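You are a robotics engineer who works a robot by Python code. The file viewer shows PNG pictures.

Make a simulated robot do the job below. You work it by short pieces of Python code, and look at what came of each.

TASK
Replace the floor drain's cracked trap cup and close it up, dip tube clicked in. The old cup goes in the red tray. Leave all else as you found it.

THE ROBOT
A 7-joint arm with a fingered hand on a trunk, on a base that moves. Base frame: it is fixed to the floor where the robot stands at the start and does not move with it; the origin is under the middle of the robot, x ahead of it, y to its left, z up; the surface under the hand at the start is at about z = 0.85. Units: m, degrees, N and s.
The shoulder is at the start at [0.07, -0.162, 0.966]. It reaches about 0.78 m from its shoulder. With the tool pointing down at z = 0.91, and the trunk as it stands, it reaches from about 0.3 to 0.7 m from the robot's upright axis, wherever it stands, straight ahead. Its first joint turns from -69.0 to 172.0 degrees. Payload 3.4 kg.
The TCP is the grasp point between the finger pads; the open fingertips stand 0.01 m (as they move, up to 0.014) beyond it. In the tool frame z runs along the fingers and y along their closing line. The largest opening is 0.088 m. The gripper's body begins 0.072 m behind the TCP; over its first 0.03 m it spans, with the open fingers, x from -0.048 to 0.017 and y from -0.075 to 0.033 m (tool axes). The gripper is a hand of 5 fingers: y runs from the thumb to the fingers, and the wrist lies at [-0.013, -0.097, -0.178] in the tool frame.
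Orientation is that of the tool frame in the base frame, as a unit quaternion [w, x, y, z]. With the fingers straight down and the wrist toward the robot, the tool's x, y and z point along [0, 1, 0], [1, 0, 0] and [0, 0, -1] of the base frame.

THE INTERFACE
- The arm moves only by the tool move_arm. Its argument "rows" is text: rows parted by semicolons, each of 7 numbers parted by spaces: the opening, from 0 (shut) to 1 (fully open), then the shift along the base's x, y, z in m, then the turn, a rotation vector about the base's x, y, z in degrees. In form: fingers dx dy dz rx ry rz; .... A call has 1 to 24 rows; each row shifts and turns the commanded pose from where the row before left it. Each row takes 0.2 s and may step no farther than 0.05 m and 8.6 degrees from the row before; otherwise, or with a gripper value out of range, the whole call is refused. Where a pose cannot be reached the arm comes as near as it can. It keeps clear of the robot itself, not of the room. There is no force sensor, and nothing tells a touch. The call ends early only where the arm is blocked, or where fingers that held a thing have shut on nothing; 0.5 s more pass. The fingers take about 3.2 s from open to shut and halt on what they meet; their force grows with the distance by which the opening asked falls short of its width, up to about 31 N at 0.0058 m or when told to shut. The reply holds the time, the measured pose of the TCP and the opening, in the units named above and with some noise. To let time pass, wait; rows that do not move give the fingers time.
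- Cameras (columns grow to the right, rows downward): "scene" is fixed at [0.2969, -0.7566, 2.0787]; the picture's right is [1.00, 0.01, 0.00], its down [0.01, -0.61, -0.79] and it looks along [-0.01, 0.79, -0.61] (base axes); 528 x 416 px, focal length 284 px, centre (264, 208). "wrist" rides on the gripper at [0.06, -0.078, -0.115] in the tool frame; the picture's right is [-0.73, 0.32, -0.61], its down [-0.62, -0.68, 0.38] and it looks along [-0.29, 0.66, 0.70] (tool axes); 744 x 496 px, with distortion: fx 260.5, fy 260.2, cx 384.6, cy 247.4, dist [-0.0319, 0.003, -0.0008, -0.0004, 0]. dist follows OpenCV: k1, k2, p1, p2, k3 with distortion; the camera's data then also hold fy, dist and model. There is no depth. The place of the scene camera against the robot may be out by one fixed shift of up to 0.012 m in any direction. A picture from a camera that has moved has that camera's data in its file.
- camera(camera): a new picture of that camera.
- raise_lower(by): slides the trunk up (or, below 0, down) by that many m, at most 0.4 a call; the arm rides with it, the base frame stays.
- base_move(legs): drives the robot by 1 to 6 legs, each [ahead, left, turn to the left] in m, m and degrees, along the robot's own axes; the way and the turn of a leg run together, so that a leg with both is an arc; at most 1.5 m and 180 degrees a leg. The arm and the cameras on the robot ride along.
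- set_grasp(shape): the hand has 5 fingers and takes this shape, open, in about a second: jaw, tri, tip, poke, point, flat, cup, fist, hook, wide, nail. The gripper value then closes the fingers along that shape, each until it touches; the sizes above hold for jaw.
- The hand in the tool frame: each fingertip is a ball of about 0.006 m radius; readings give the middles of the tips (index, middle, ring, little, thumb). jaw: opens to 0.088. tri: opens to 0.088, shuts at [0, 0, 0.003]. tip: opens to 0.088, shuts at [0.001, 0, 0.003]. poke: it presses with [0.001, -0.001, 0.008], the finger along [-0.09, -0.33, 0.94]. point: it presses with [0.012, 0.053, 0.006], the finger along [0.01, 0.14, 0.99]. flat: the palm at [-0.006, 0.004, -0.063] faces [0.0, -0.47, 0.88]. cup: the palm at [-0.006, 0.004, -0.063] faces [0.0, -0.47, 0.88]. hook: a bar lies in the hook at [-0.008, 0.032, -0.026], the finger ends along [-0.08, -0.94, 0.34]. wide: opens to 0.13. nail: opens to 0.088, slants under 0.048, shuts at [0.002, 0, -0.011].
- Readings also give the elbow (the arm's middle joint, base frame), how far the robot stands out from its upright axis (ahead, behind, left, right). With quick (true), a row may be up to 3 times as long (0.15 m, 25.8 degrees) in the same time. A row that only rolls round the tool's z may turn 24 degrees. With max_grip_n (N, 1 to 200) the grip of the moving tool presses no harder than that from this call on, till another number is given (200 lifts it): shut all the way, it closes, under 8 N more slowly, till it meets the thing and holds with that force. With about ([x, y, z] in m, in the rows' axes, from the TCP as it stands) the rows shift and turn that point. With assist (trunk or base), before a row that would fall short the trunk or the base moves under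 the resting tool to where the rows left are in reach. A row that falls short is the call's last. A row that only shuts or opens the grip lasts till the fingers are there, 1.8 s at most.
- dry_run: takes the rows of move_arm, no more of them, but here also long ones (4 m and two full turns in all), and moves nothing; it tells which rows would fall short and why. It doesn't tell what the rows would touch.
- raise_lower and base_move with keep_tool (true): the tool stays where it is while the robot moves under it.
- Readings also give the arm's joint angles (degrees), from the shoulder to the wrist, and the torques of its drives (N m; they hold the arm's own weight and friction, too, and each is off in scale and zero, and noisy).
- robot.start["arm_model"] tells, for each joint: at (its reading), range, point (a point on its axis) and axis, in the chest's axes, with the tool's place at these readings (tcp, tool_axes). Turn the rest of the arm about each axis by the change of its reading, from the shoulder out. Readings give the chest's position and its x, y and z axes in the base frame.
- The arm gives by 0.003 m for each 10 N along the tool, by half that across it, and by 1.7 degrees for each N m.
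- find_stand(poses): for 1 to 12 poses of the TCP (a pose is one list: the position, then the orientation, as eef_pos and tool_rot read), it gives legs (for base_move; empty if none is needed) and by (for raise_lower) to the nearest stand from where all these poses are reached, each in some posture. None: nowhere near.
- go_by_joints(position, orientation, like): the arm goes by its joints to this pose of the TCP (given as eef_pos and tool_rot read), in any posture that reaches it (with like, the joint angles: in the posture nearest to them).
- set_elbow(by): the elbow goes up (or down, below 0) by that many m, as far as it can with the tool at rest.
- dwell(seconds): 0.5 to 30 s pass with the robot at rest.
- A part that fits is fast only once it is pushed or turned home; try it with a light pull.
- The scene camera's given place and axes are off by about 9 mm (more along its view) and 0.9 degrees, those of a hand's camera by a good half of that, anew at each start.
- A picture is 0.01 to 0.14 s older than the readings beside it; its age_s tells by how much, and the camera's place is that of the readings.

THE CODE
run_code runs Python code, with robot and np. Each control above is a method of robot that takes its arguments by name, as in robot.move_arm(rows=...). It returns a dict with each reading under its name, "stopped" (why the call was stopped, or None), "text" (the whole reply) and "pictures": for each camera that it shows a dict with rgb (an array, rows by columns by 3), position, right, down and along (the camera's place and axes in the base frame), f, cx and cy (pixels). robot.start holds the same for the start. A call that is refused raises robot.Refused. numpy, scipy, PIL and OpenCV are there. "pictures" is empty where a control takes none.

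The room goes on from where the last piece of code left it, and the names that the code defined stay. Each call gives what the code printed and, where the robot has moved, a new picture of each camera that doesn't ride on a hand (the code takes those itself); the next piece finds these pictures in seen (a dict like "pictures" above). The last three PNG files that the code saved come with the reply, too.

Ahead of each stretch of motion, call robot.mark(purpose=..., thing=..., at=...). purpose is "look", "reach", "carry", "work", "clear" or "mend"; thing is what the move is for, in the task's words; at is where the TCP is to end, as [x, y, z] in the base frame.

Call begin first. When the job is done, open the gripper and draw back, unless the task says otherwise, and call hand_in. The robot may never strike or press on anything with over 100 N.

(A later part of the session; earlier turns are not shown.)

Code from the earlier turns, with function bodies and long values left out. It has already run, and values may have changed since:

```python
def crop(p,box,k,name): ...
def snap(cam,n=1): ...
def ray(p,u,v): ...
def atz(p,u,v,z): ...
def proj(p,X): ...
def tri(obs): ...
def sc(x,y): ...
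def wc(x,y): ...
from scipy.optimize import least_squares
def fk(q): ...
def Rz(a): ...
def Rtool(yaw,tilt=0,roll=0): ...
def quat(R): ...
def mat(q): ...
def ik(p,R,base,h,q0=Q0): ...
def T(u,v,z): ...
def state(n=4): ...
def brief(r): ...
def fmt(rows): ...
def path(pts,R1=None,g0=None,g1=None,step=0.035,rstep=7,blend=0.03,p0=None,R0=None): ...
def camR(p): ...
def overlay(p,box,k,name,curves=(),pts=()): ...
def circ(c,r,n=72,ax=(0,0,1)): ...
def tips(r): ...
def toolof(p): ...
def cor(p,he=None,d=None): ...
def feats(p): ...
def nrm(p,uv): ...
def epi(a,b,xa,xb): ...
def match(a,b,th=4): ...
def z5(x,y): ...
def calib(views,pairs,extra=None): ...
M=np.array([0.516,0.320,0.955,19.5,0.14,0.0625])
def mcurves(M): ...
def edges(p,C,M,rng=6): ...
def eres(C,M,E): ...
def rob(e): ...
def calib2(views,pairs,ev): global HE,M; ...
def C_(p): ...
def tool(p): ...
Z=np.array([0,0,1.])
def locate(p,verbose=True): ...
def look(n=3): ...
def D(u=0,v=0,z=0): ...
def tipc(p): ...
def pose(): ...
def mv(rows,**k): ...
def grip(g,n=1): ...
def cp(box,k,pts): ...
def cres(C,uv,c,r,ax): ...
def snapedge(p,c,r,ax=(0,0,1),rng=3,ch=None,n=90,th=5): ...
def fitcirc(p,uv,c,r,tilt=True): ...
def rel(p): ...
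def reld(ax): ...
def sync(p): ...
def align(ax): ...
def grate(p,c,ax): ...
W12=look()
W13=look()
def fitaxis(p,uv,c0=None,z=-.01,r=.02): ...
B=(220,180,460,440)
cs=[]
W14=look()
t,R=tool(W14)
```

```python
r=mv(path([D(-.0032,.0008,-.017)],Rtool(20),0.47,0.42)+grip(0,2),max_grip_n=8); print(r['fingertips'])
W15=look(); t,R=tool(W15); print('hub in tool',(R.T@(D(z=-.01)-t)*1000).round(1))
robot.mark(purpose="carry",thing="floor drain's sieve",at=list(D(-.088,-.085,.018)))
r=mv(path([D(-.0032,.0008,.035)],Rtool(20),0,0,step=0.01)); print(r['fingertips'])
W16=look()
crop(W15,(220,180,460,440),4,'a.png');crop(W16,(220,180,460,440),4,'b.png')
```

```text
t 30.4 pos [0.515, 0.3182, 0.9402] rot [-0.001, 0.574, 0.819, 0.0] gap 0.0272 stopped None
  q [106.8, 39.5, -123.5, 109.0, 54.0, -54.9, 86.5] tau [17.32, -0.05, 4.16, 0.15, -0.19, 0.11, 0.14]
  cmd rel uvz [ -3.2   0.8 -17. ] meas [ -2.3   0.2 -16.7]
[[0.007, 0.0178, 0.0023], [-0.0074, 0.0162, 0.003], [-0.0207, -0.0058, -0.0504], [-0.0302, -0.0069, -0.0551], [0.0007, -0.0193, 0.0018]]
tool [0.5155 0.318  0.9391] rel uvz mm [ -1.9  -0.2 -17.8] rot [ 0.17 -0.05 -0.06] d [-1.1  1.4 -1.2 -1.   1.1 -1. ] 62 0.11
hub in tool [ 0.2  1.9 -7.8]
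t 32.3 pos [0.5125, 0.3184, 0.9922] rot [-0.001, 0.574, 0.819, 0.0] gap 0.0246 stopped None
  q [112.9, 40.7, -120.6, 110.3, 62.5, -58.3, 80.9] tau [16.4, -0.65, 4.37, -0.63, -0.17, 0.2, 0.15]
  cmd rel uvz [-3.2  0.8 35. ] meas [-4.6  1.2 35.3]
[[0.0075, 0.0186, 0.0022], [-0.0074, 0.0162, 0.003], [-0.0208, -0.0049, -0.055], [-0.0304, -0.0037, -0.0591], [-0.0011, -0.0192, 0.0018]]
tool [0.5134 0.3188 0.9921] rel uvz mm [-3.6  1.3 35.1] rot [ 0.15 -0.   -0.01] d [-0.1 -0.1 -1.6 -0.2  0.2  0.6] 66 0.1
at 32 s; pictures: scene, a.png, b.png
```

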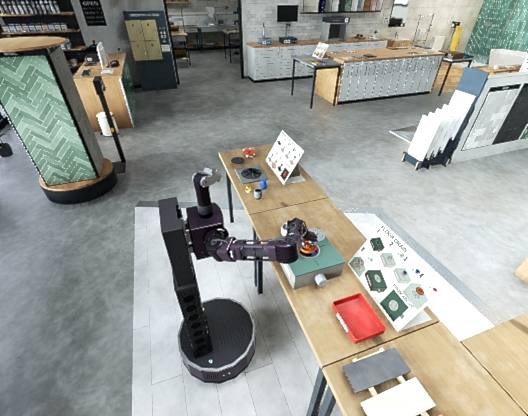

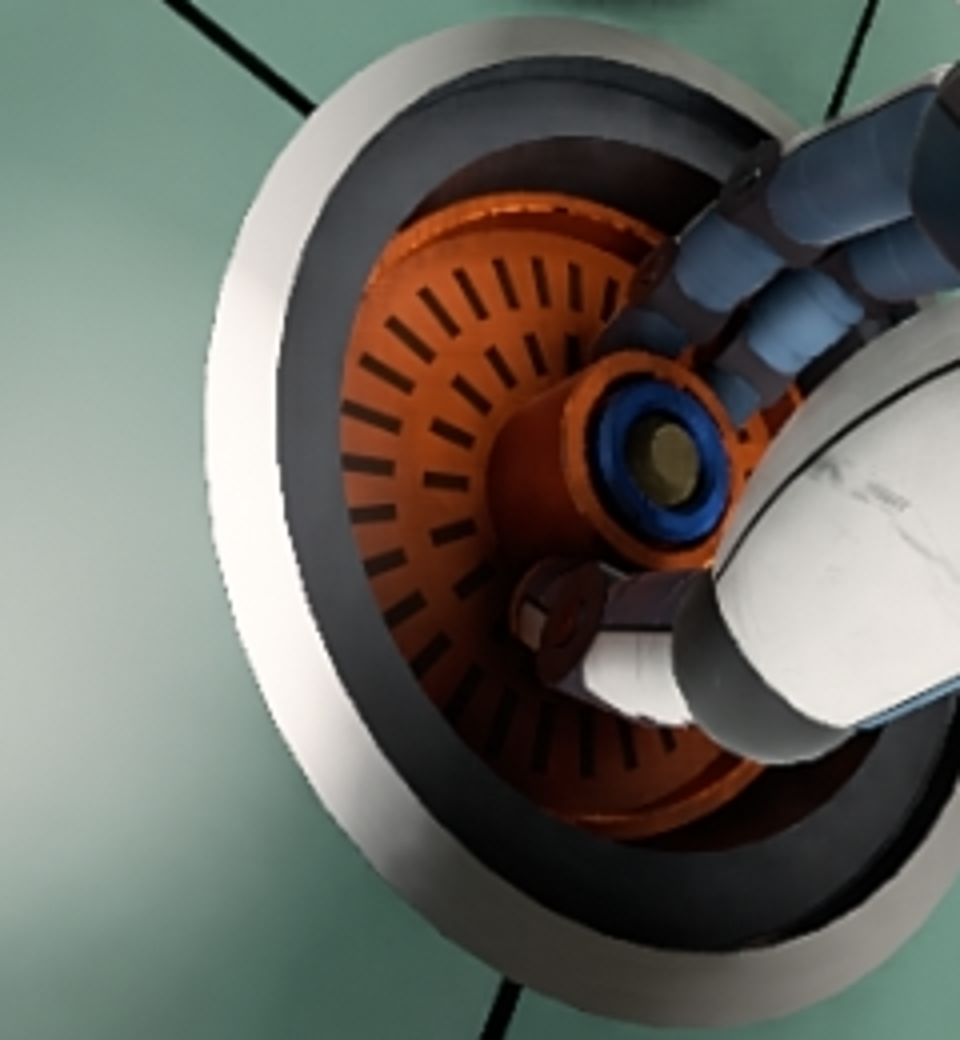

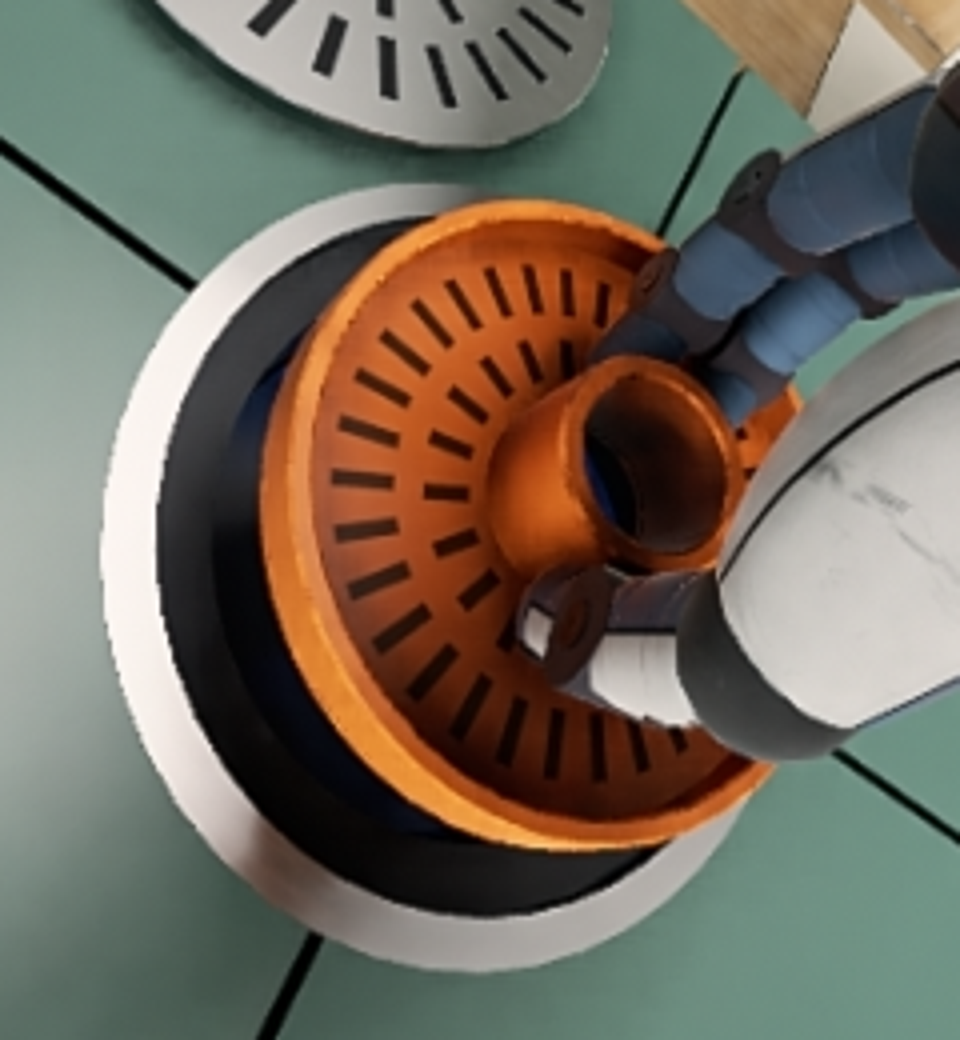

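```python
r=mv(path([D(-.088,-.085,.035),D(-.088,-.085,.0162)],Rtool(20),0,0,step=0.022,blend=.015)); print(r['fingertips'])
W17=look();t,R=tool(W17)
def sieve(p,c,ax):
    for k in (4,2.5):
        uv=snapedge(p,c,0.0457,ax,rng=k,ch=[1,0,-1],th=8);c,ax=fitcirc(p,uv,c,0.0457)
    t,R=tool(p);print('sieve',rel(c),reld(ax),len(uv),'in tool',(R.T@(c-t)*1000).round(1),np.degrees(R.T@ax)[:2].round(1));return c,ax
c=t+R@[0.0003,0.0017,0.004]
overlay(C_(W17),(220,180,460,440),4,'a.png',[circ(c,0.0457),circ(np.r_[c[:2],M[2]],0.0457),circ(c+Z*.012,0.015)])
```

```text
t 34.5 pos [0.4625, 0.2101, 0.9752] rot [-0.001, 0.574, 0.819, 0.0] gap 0.0246 stopped None
  q [115.1, 64.7, -123.9, 129.9, 53.8, -61.3, 76.6] tau [11.92, -2.98, 4.16, 0.16, -0.26, 0.13, 0.2]
  cmd rel uvz [-88.  -85.   16.2] meas [-88.6 -83.4  18.3]
[[0.0075, 0.0186, 0.0022], [-0.0074, 0.0162, 0.003], [-0.0208, -0.0049, -0.055], [-0.0304, -0.0037, -0.0591], [-0.0011, -0.0192, 0.0018]]
tool [0.4654 0.2092 0.9723] rel uvz mm [-86.2 -85.3  15.3] rot [ 0.12 -0.13  0.02] d [ 1.   0.5 -2.6 -0.6  0.3  0.8] 93 0.2
at 34 s; pictures: scene, a.png
```

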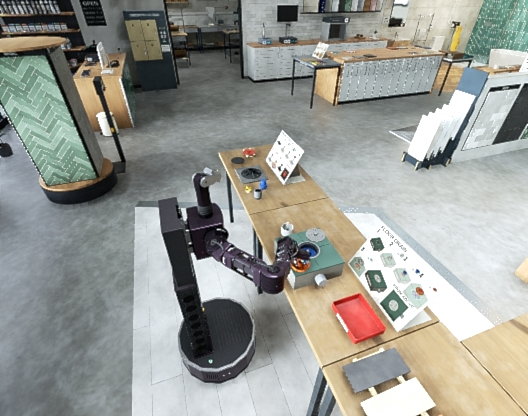

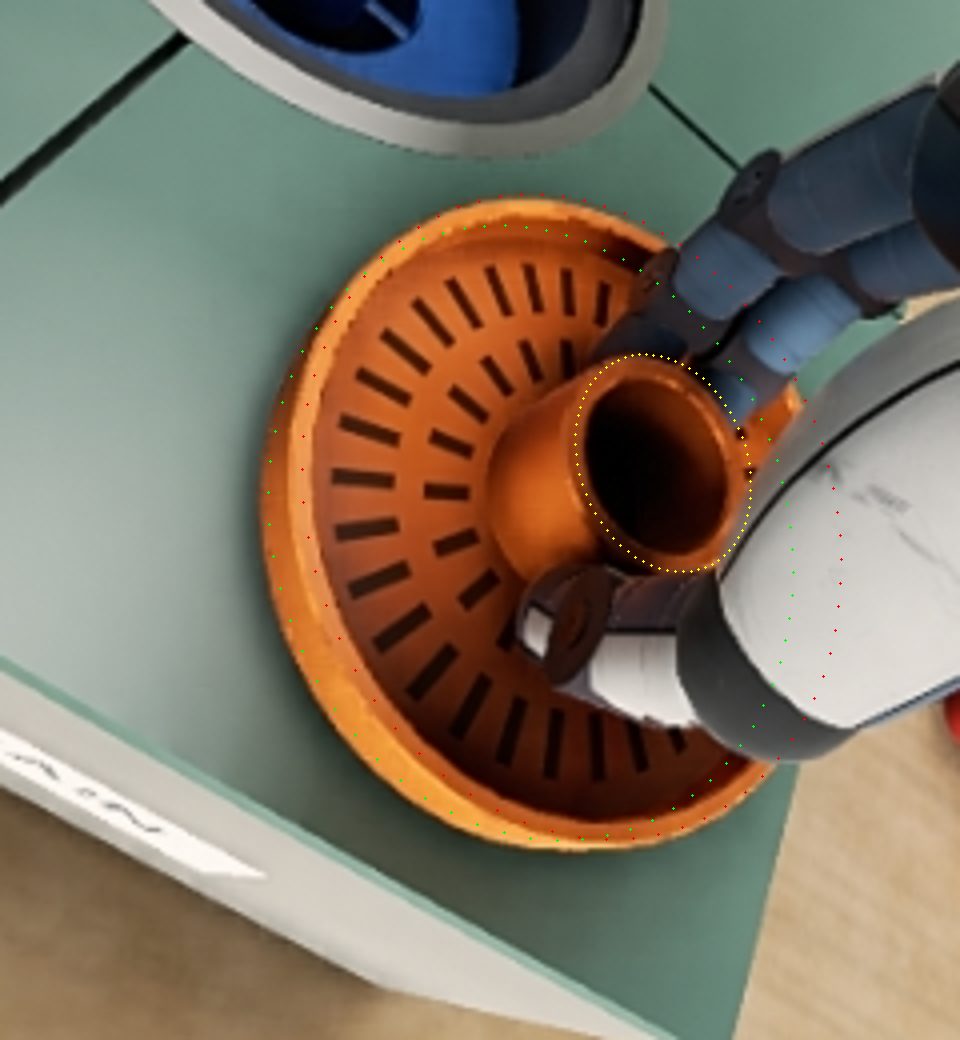

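```python
r=mv([np.r_[0,0,0,-.0008,0,0,0]]+grip(0.5))
W18=look()
robot.mark(purpose="reach",thing="dip tube",at=list(D(-.003,0,-.018)))
r=mv(path([D(-.088,-.085,.058),D(-.003,0,.058),D(-.003,0,.022)],Rtool(20),0.5,0.42,step=0.028,blend=.02))
W19=look()
crop(W18,(220,180,460,440),4,'a.png');crop(W19,(255,215,435,420),6,'b.png')
```

```text
t 36.2 pos [0.4626, 0.2096, 0.9737] rot [-0.001, 0.574, 0.819, 0.0] gap 0.0439 stopped None
  q [115.0, 64.6, -123.9, 129.9, 53.6, -61.3, 76.8] tau [12.03, -2.65, 4.02, 0.87, -0.25, 0.15, 0.17]
  cmd rel uvz [-88.  -85.   15.4] meas [-88.7 -84.   16.8]
tool [0.4649 0.2094 0.9715] rel uvz mm [-86.5 -84.9  14.6] rot [ 0.1  -0.08  0.01] d [ 0.8  0.7 -1.8 -0.3  0.1  0.6] 94 0.2
t 38.4 pos [0.5134, 0.3179, 0.9803] rot [-0.002, 0.574, 0.819, 0.0] gap 0.0369 stopped None
  q [109.2, 41.6, -118.1, 110.2, 59.9, -59.5, 80.7] tau [17.26, 0.32, 4.34, -0.06, -0.31, 0.08, 0.2]
  cmd rel uvz [-3. -0. 22.] meas [-3.9  0.4 23.4]
tool [0.5144 0.3175 0.9785] rel uvz mm [-3.1 -0.2 21.5] rot [ 0.11  0.1  -0.02] d [ 0.3  0.  -1.6 -0.2  0.   0.2] 68 0.11
at 38 s; pictures: scene, a.png, b.png
```

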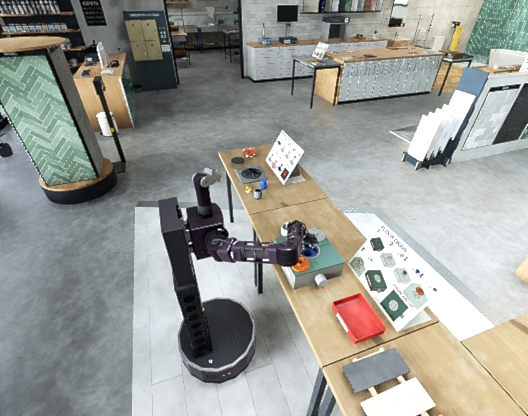

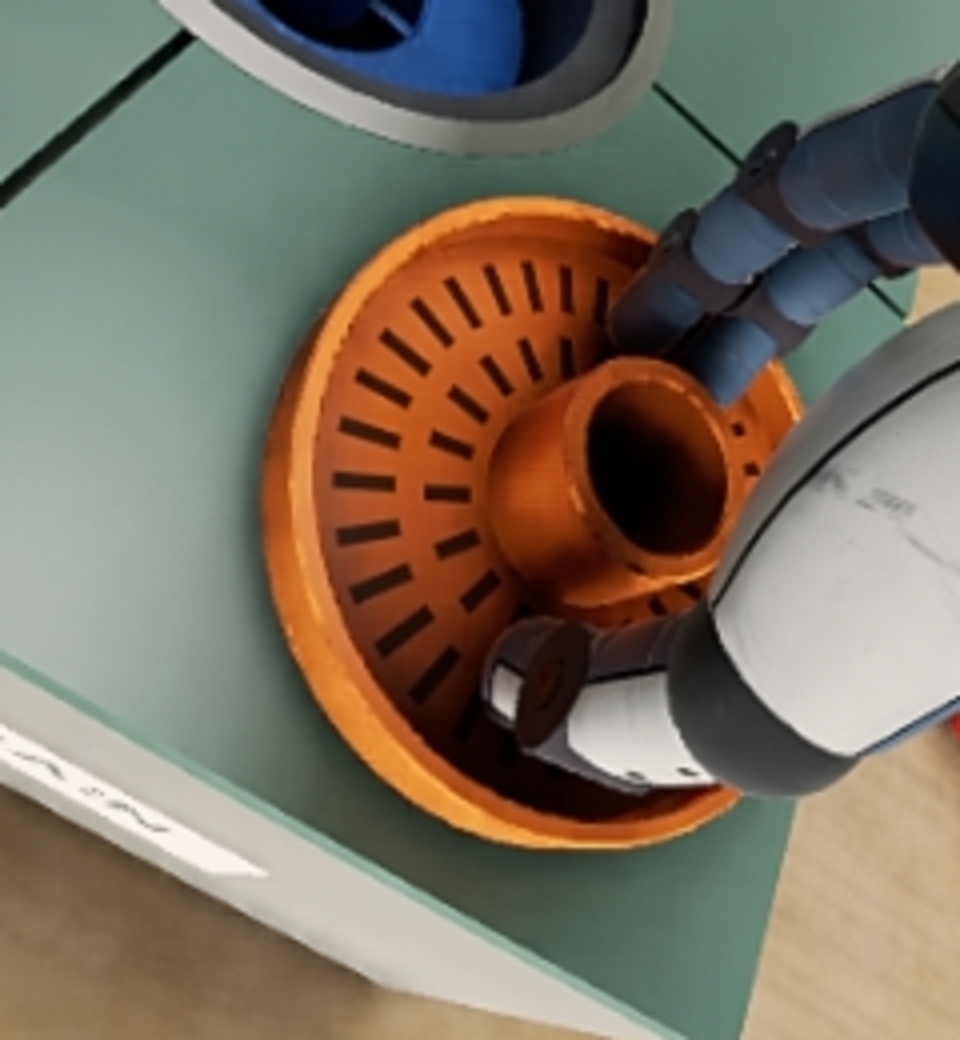

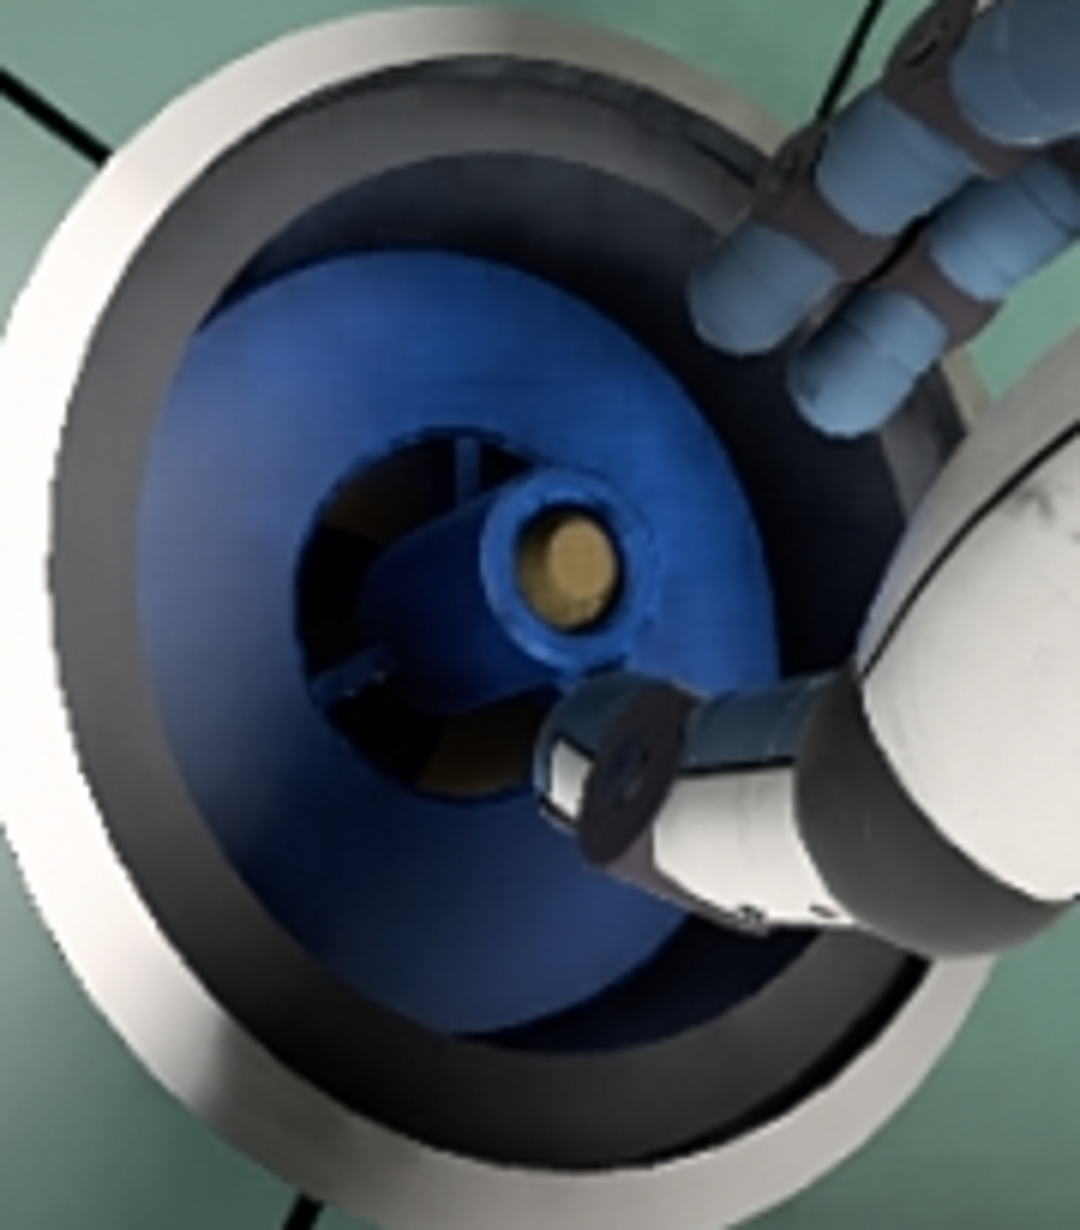

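```python
B6=(255,215,435,420)
for nm,pts in [('neck top',[(481,555),(505,490),(560,465),(620,495),(656,570),(630,655),(575,671),(510,635)]),
 ('neck inner',[(516,562),(563,503),(622,570),(575,632)]),
 ('post',[(548,560),(578,515),(614,560),(585,603)]),
 ('flange',[(198,333),(300,268),(420,250),(540,277),(650,365),(735,500),(778,660),(690,920),(580,1000),(470,1033)]),
 ('tube inner',[(295,610),(325,505),(390,445),(460,427),(530,450),(315,700),(380,775),(470,802)])]:
    print(nm,end=' ');z,rr=fitaxis(W19,cp(B6,6,pts))
r=mv(path([D(-.003,.0005,-.0195)],Rtool(20),0.42,0.42,step=0.012))
W20=look()
t,R=tool(W20)
print('neck in tool',(R.T@(D(z=-.01)-t)*1000).round(1))
overlay(C_(W20),(290,200,440,380),6,'a.png',tipc(W20)+[circ(D(z=-.010),0.011)])
```

```text
neck top z,r [-10.3  11.1] res [-0.2 -0.1  0.  -0.4 -0.1  0.7  0.2 -0.1]
neck inner z,r [-10.7   6.8] res [-0.2  0.1 -0.1  0.3]
post z,r [-8.1  4.4] res [-0.3  0.5 -0.4  0.2]
flange z,r [-34.6  45.9] res [-0.4  0.3  0.4  0.8 -0.8 -1.2  0.8  0.8 -0.3 -0.4]
tube inner z,r [-33.2  21.9] res [-0.1 -0.3 -0.2  0.3 -0.1  0.2  0.2  0. ]
t 39.7 pos [0.5139, 0.3174, 0.9379] rot [-0.002, 0.574, 0.819, 0.0] gap 0.0373 stopped None
  q [104.0, 40.5, -120.1, 109.2, 53.0, -57.0, 85.2] tau [16.64, -0.2, 4.01, 0.12, -0.34, -0.02, 0.21]
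  cmd rel uvz [ -3.    0.5 -19.5] meas [ -3.6  -0.2 -19. ]
tool [0.514  0.3185 0.9364] rel uvz mm [ -3.1   0.8 -20.6] rot [ 0.15  0.08 -0.06] d [-0.3  0.9 -1.7 -1.1 -0.9 -0.3] 62 0.11
neck in tool [ -0.8   3.1 -10.6]
at 40 s; pictures: scene, a.png
```

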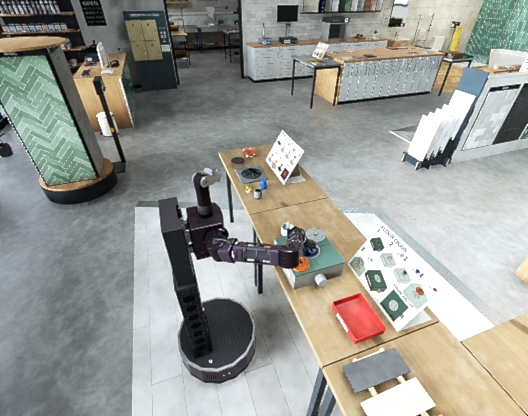

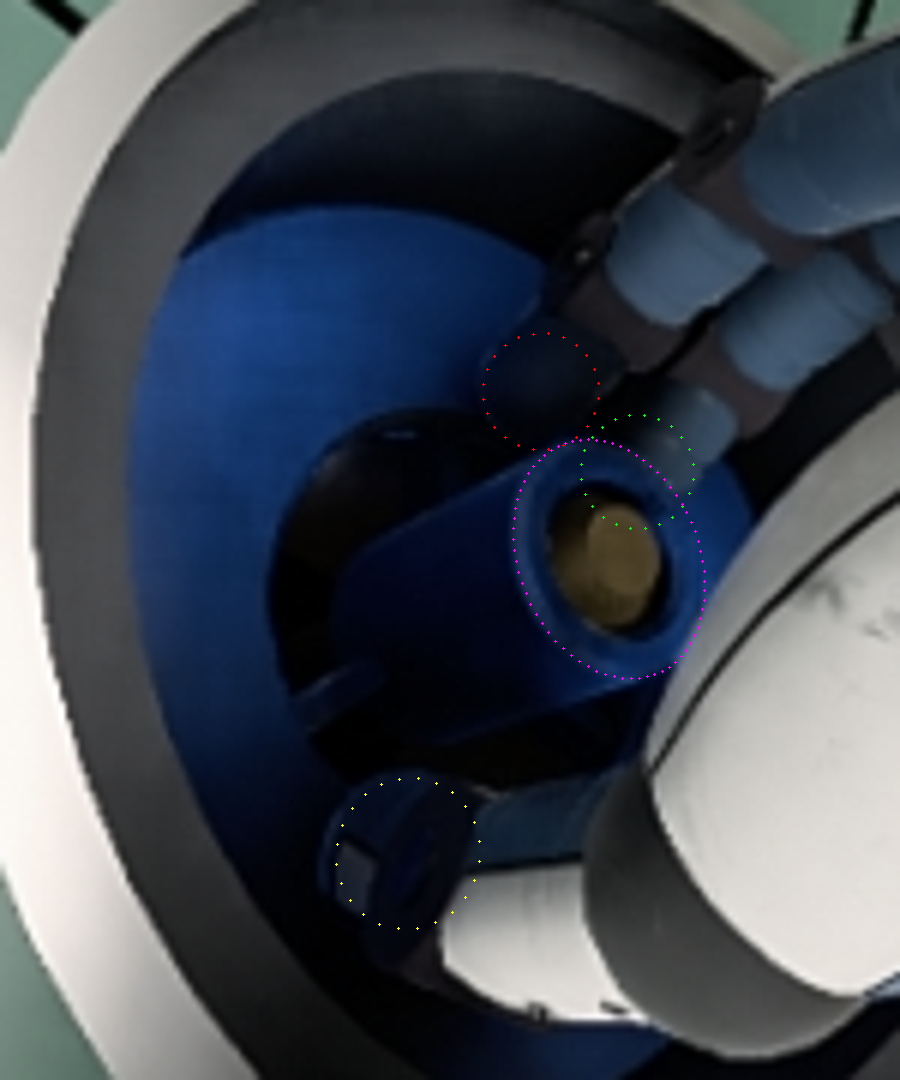

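```python
r=mv(path([D(-.0027,-.0004,-.0195)],Rtool(20),0.4,0.3)+grip(0,2),max_grip_n=12); print(r['fingertips'])
W21=look(); t,R=tool(W21); print('neck in tool',(R.T@(D(z=-.01)-t)*1000).round(1))
robot.mark(purpose="work",thing="dip tube",at=list(D(-.0027,0,-.0105)))
r=mv([np.r_[0,0,0,.0015,0,0,0]]*6); print(r['fingertips'])
W22=look()
def bright(p,g=.6):
    q=dict(p);q['rgb']=(255*(p['rgb']/255.)**g).astype(np.uint8);return q
for p,n in ((W21,'a.png'),(W22,'b.png')): overlay(bright(C_(p)),(290,200,440,380),6,n,[circ(D(z=-.0103),0.011),circ(D(z=-.034),0.022),circ(D(z=-.034),0.046)])
```

```text
t 42.3 pos [0.5152, 0.3164, 0.9381] rot [-0.002, 0.575, 0.818, 0.001] gap 0.0168 stopped None
  q [104.1, 40.7, -120.1, 109.2, 53.0, -57.0, 85.0] tau [16.29, -1.65, 4.13, 1.45, 0.01, 0.36, 0.21]
  cmd rel uvz [ -2.7  -0.4 -19.5] meas [ -2.7  -1.6 -18.8]
[[0.0082, 0.0142, 0.0026], [-0.0065, 0.0117, 0.0031], [-0.0206, -0.0072, -0.0523], [-0.0307, -0.0075, -0.0571], [0.0002, -0.0134, 0.0018]]
tool [0.5156 0.3169 0.9366] rel uvz mm [ -2.2  -1.2 -20.3] rot [ 0.18 -0.07 -0.12] d [-0.1  0.4 -1.  -1.6  0.3 -1.8] 64 0.11
neck in tool [  1.3   2.2 -10.3]
t 43.8 pos [0.5163, 0.3181, 0.9468] rot [-0.001, 0.573, 0.82, 0.001] gap 0.0159 stopped None
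  q [105.1, 40.8, -119.6, 109.3, 54.5, -57.4, 84.0] tau [18.22, -0.02, 4.71, 0.78, -0.23, 0.23, 0.19]
  cmd rel uvz [ -2.7  -0.4 -10.5] meas [ -1.1  -0.4 -10.1]
[[0.0082, 0.0142, 0.0026], [-0.0077, 0.0113, 0.0025], [-0.0213, -0.0037, -0.0548], [-0.0313, -0.0048, -0.0579], [0.0005, -0.0135, 0.0019]]
tool [0.5156 0.3182 0.9454] rel uvz mm [ -1.8  -0.1 -11.6] rot [ 0.17 -0.02  0.02] d [ 0.2 -0.2 -1.3 -1.2 -0.9 -1.2] 69 0.19
at 44 s; pictures: scene, a.png, b.png
```

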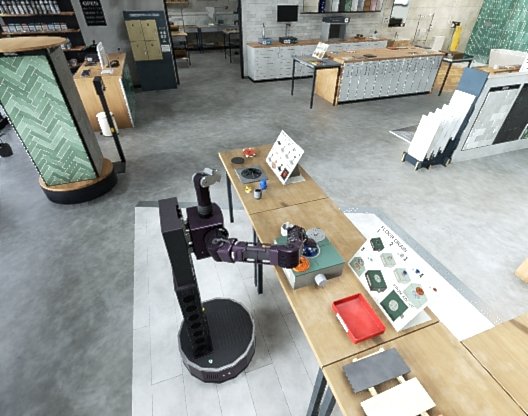

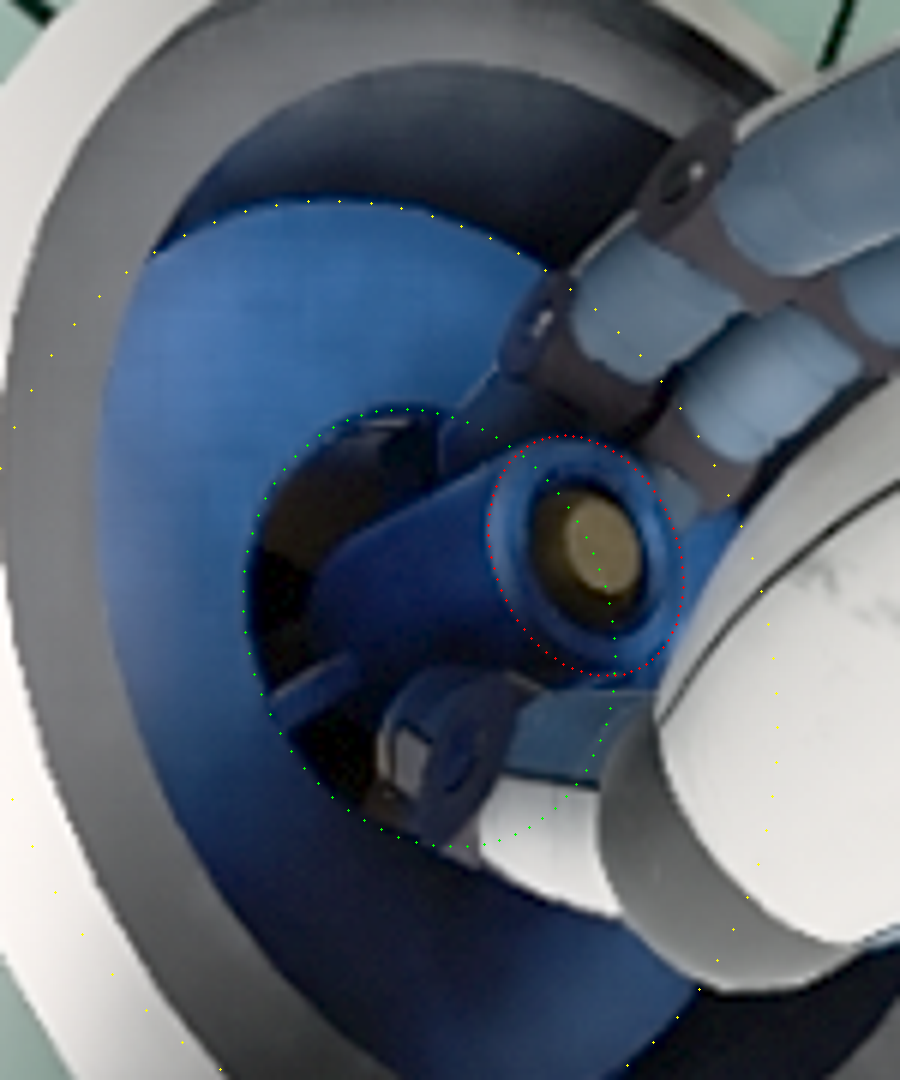

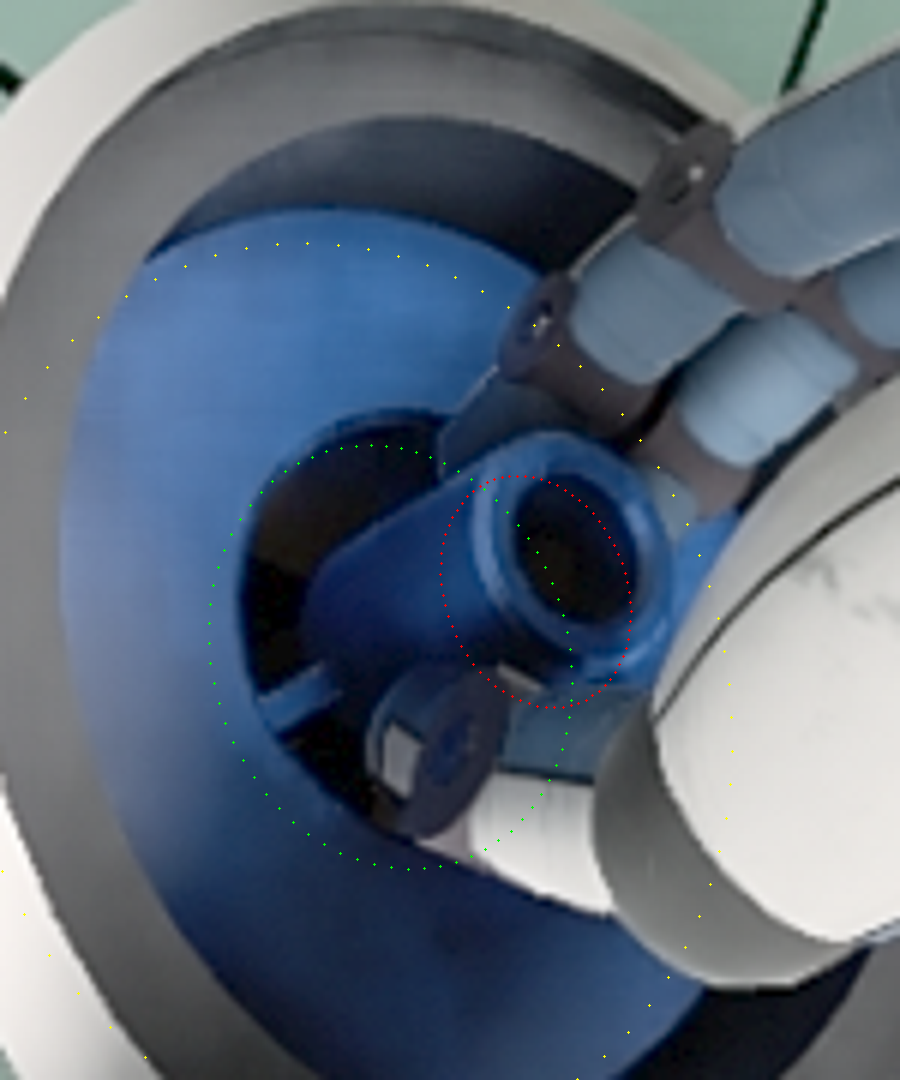

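```python
robot.mark(purpose="carry",thing="dip tube",at=list(D(.085,-.088,.065)))
r=mv(path([D(-.0022,-.0006,.085)],Rtool(20),0,0,step=0.014),max_grip_n=8); print(r['fingertips'])
W23=look(); S23=snap('scene',6)
crop(bright(W23,.8),(200,170,460,440),4,'a.png');crop(S23,(270,200,350,290),10,'b.png')
```

```text
t 46.1 pos [0.5138, 0.318, 1.0449] rot [-0.002, 0.574, 0.819, 0.001] gap 0.0166 stopped None
  q [116.4, 41.9, -114.9, 109.1, 70.2, -63.2, 74.0] tau [16.55, -1.19, 4.4, -1.19, -0.31, 0.16, 0.09]
  cmd rel uvz [-2.2 -0.6 85. ] meas [-3.5  0.4 88. ]
[[0.0082, 0.0142, 0.0026], [-0.0078, 0.0104, 0.0037], [-0.0213, -0.0037, -0.0548], [-0.0313, -0.0048, -0.0579], [0.0008, -0.0148, 0.0027]]
tool [0.515  0.3182 1.0432] rel uvz mm [-2.3  0.2 86.2] rot [ 0.14  0.02 -0.04] d [-0.5 -0.7 -0.5  0.2  0.3 -0.6] 66 0.09
at 46 s; pictures: scene, a.png, b.png
```

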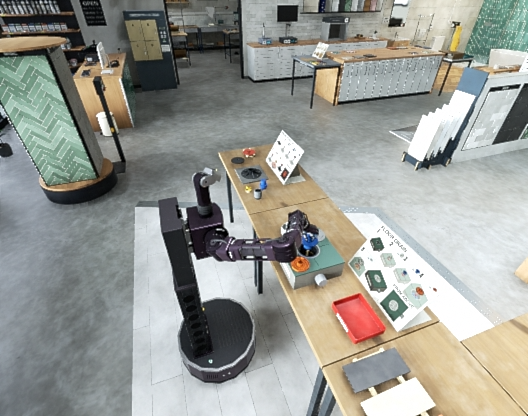

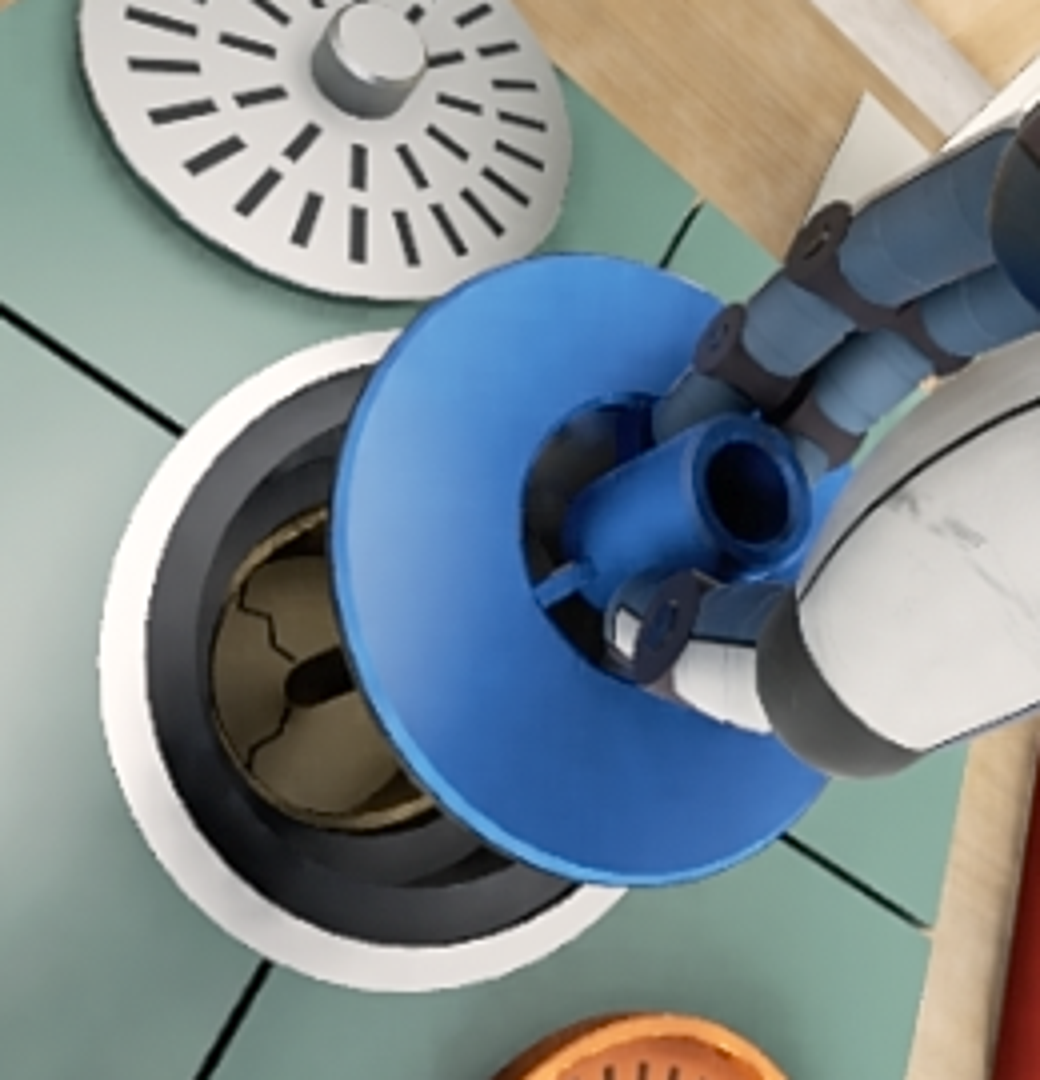

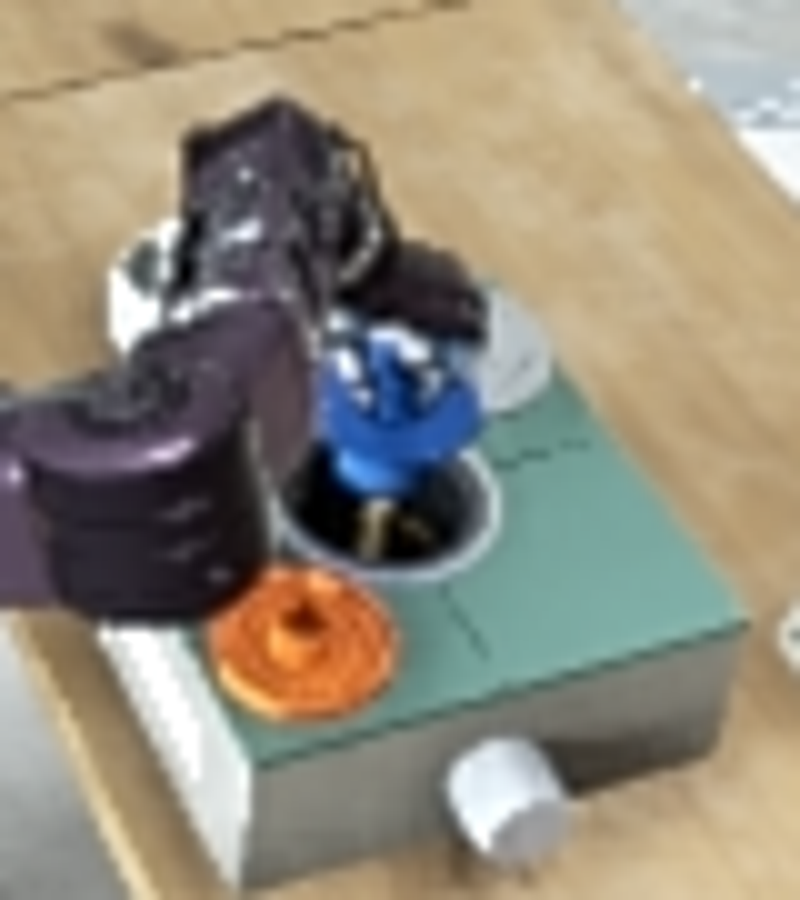

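```python
def bluefit(p,c,ax,neck=None):
    for k in (5,3):
        uv=snapedge(p,c,0.046,ax,rng=k,ch=[-1,0,1],th=10);c,ax=fitcirc(p,uv,c,0.046)
    t,R=tool(p);print('flange',rel(c),reld(ax),len(uv),'in tool',(R.T@(c-t)*1000).round(1),np.degrees(R.T@ax)[:2].round(1));return c,ax
t,R=tool(W23)
c,ax=bluefit(W23,t+R@[.001,.002,.015],Z)
def multi(p,box,k,sets,c,ax=(0,0,1)):
    C=C_(p)
    def f(x):
        a=np.array([x[3],x[4],1]);a/=np.linalg.norm(a)
        return np.concatenate([cres(C,cp(box,k,pts),x[:3]+a*dz,rr,a) for dz,rr,pts in sets])*1000
    s=least_squares(f,np.r_[c,ax[0],ax[1]],x_scale=[1e-3]*3+[.02]*2);x=s.x;a=np.array([x[3],x[4],1]);a/=np.linalg.norm(a)
    t,R=tool(p);print('fit',rel(x[:3]),reld(a),'in tool',(R.T@(x[:3]-t)*1000).round(1),np.degrees(R.T@a)[:2].round(1),'rms',s.fun.std().round(2));return x[:3],a
BB=(200,170,460,440)
c2,ax2=multi(W23,BB,4,[(0,.0455,[(580,254),(480,278),(400,360),(355,470),(350,570),(385,690),(450,790),(530,850),(620,876),(740,862),(820,785),(700,287)]),
 (0,.0225,[(520,510),(540,445),(600,396),(645,392),(535,590),(580,655)]),
 (.024,.0068,[(704,485),(745,440),(795,500),(755,546)]),(.0235,.011,[(683,480),(735,412),(812,505),(762,580)])],c)
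overlay(bright(C_(W23),.8),BB,4,'a.png',[circ(c2,.046,72,ax2),circ(c2+ax2*.024,.011,40,ax2),circ(c2,.0225,40,ax2)]+[circ(c2-ax2*L,.0225,40,ax2) for L in (.035,.045)])
SB=(270,200,350,290)
def Scor(S,off):
    q=dict(S);q['cx']=S['cx']+off[0];q['cy']=S['cy']+off[1];return q
corn=[D(.1408,-.1408),D(-.1408,-.1408)]
SOFF=(cp(SB,10,[(748,624),(252,768)])-proj(S23,corn));print(SOFF);SOFF=SOFF.mean(0)
overlay(Scor(S23,SOFF),(290,225,330,265),24,'b.png',[circ(D(),.063),circ(c2-ax2*.003,.046,72,ax2)]+[circ(c2-ax2*L,.025,60,ax2) for L in (.035,.045,.055)])
```

```text
flange [-2.   2.3 73.5] [-0.4  0.5] 62 in tool [ 2.1  0.3 12.7] [ 0.7 -0.3]
fit [-0.8  1.3 73.2] [-1.3  0.8] in tool [ 1.1  1.5 13. ] [ 0.9 -1.3] rms 0.45
[[ 0.681  -0.7892]
 [ 0.9443 -0.9173]]
at 46 s; pictures: a.png, b.png
```

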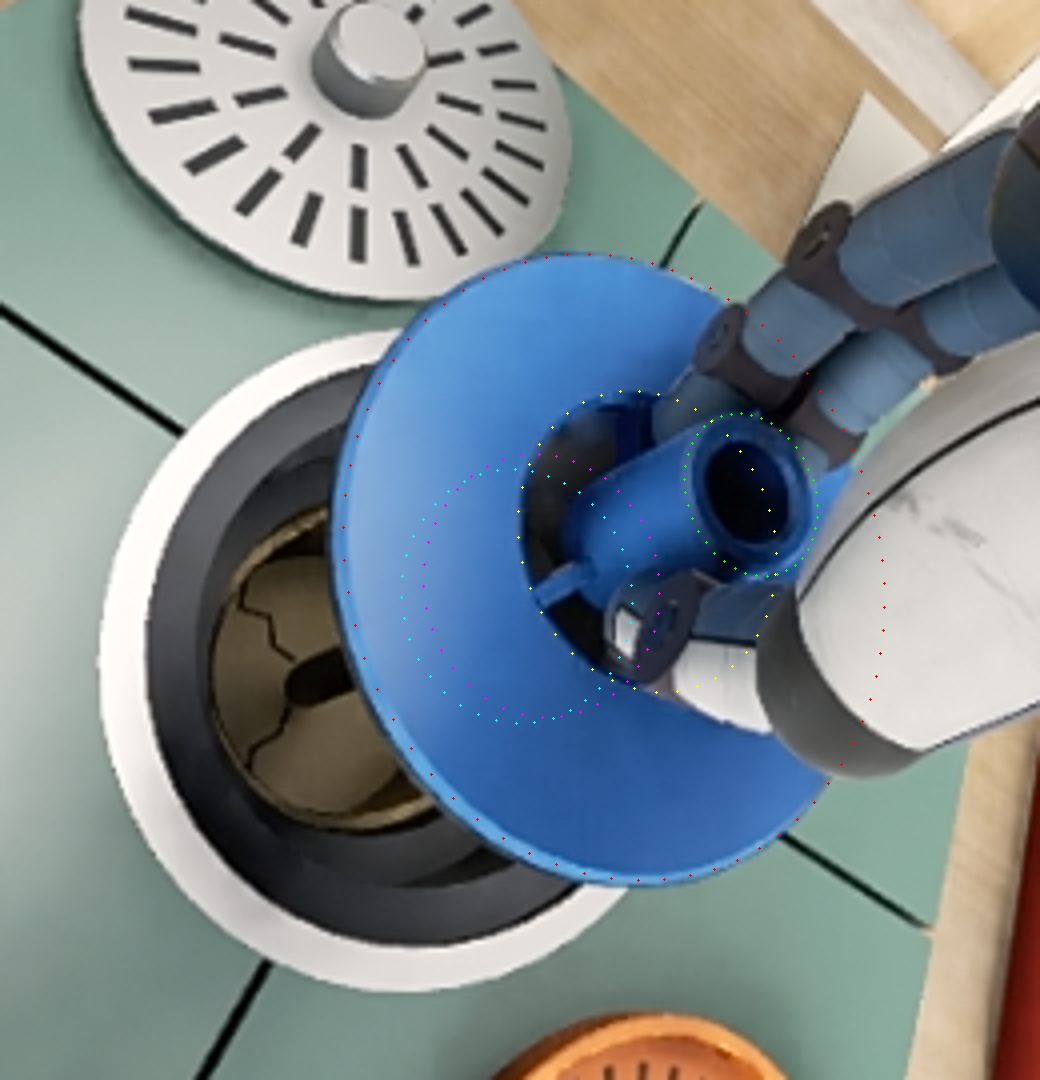

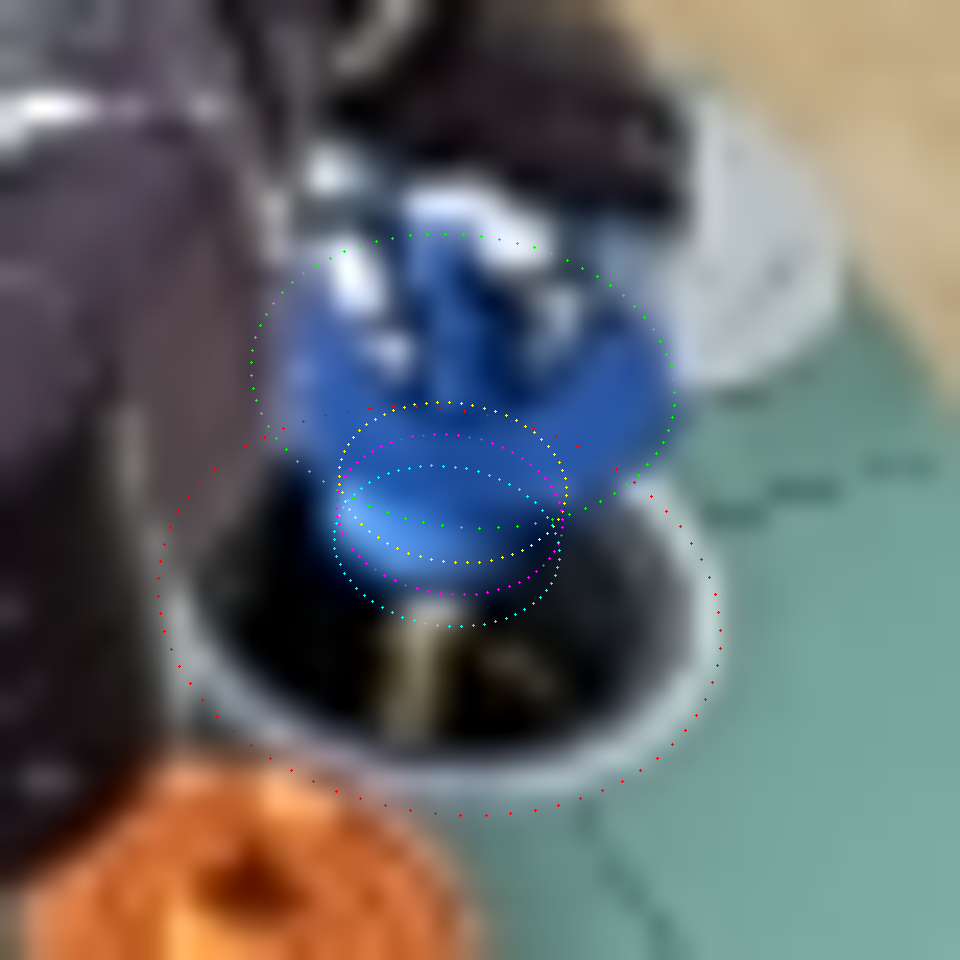

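```python
r=mv(path([D(.083,-.088,.085),D(.083,-.088,.059)],Rtool(20),0,0,step=0.02,blend=.015)); print(r['fingertips'])
W24=look();t,R=tool(W24);c,ax=bluefit(W24,t+R@[.002,.0003,.0127],Z)
r=mv([np.r_[0,0,0,-.0015,0,0,0]]*2)
W25=look();t,R=tool(W25);c,ax=bluefit(W25,t+R@[.002,.0003,.0127],Z)
crop(bright(W25,.8),(200,170,460,440),4,'a.png')
```

```text
t 48.4 pos [0.6257, 0.2642, 1.0173] rot [-0.002, 0.574, 0.819, 0.0] gap 0.0166 stopped None
  q [109.5, 42.8, -116.8, 82.8, 79.3, -50.7, 47.3] tau [18.68, -1.46, 4.29, -0.5, -0.22, 0.37, 0.26]
  cmd rel uvz [ 83. -88.  59.] meas [ 83.3 -88.4  60.4]
[[0.0082, 0.0142, 0.0026], [-0.0085, 0.0125, 0.0037], [-0.0213, -0.0037, -0.0548], [-0.0313, -0.0048, -0.0579], [-0.0003, -0.0151, 0.0024]]
tool [0.6277 0.2634 1.0171] rel uvz mm [ 84.9 -89.8  60.2] rot [0.18 0.01 0.03] d [-0.5 -0.2 -1.1 -0.6  0.7  0.6] 51 0.1
flange [ 85.2 -87.9  47.7] [ 0.1 -0.2] 63 in tool [ 1.9  0.4 12.5] [-0.   0.1]
t 49.0 pos [0.6254, 0.2638, 1.0168] rot [0.001, 0.574, 0.819, 0.003] gap 0.0171 stopped None
  q [109.4, 42.9, -116.8, 83.1, 78.8, -50.5, 47.8] tau [14.7, -1.14, 3.29, 0.9, 0.05, 0.2, 0.19]
  cmd rel uvz [ 83. -88.  56.] meas [ 82.8 -88.7  59.9]
tool [0.627  0.2637 1.0161] rel uvz mm [ 84.4 -89.3  59.2] rot [ 0.22 -0.11  0.04] d [ 0.8 -0.1  0.1  0.2  0.3  0.4] 50 0.11
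flange [ 85.  -87.6  47.6] [ 0.  -0.1] 63 in tool [ 1.7  0.6 11.6] [0.1 0.2]
at 49 s; pictures: scene, a.png
```

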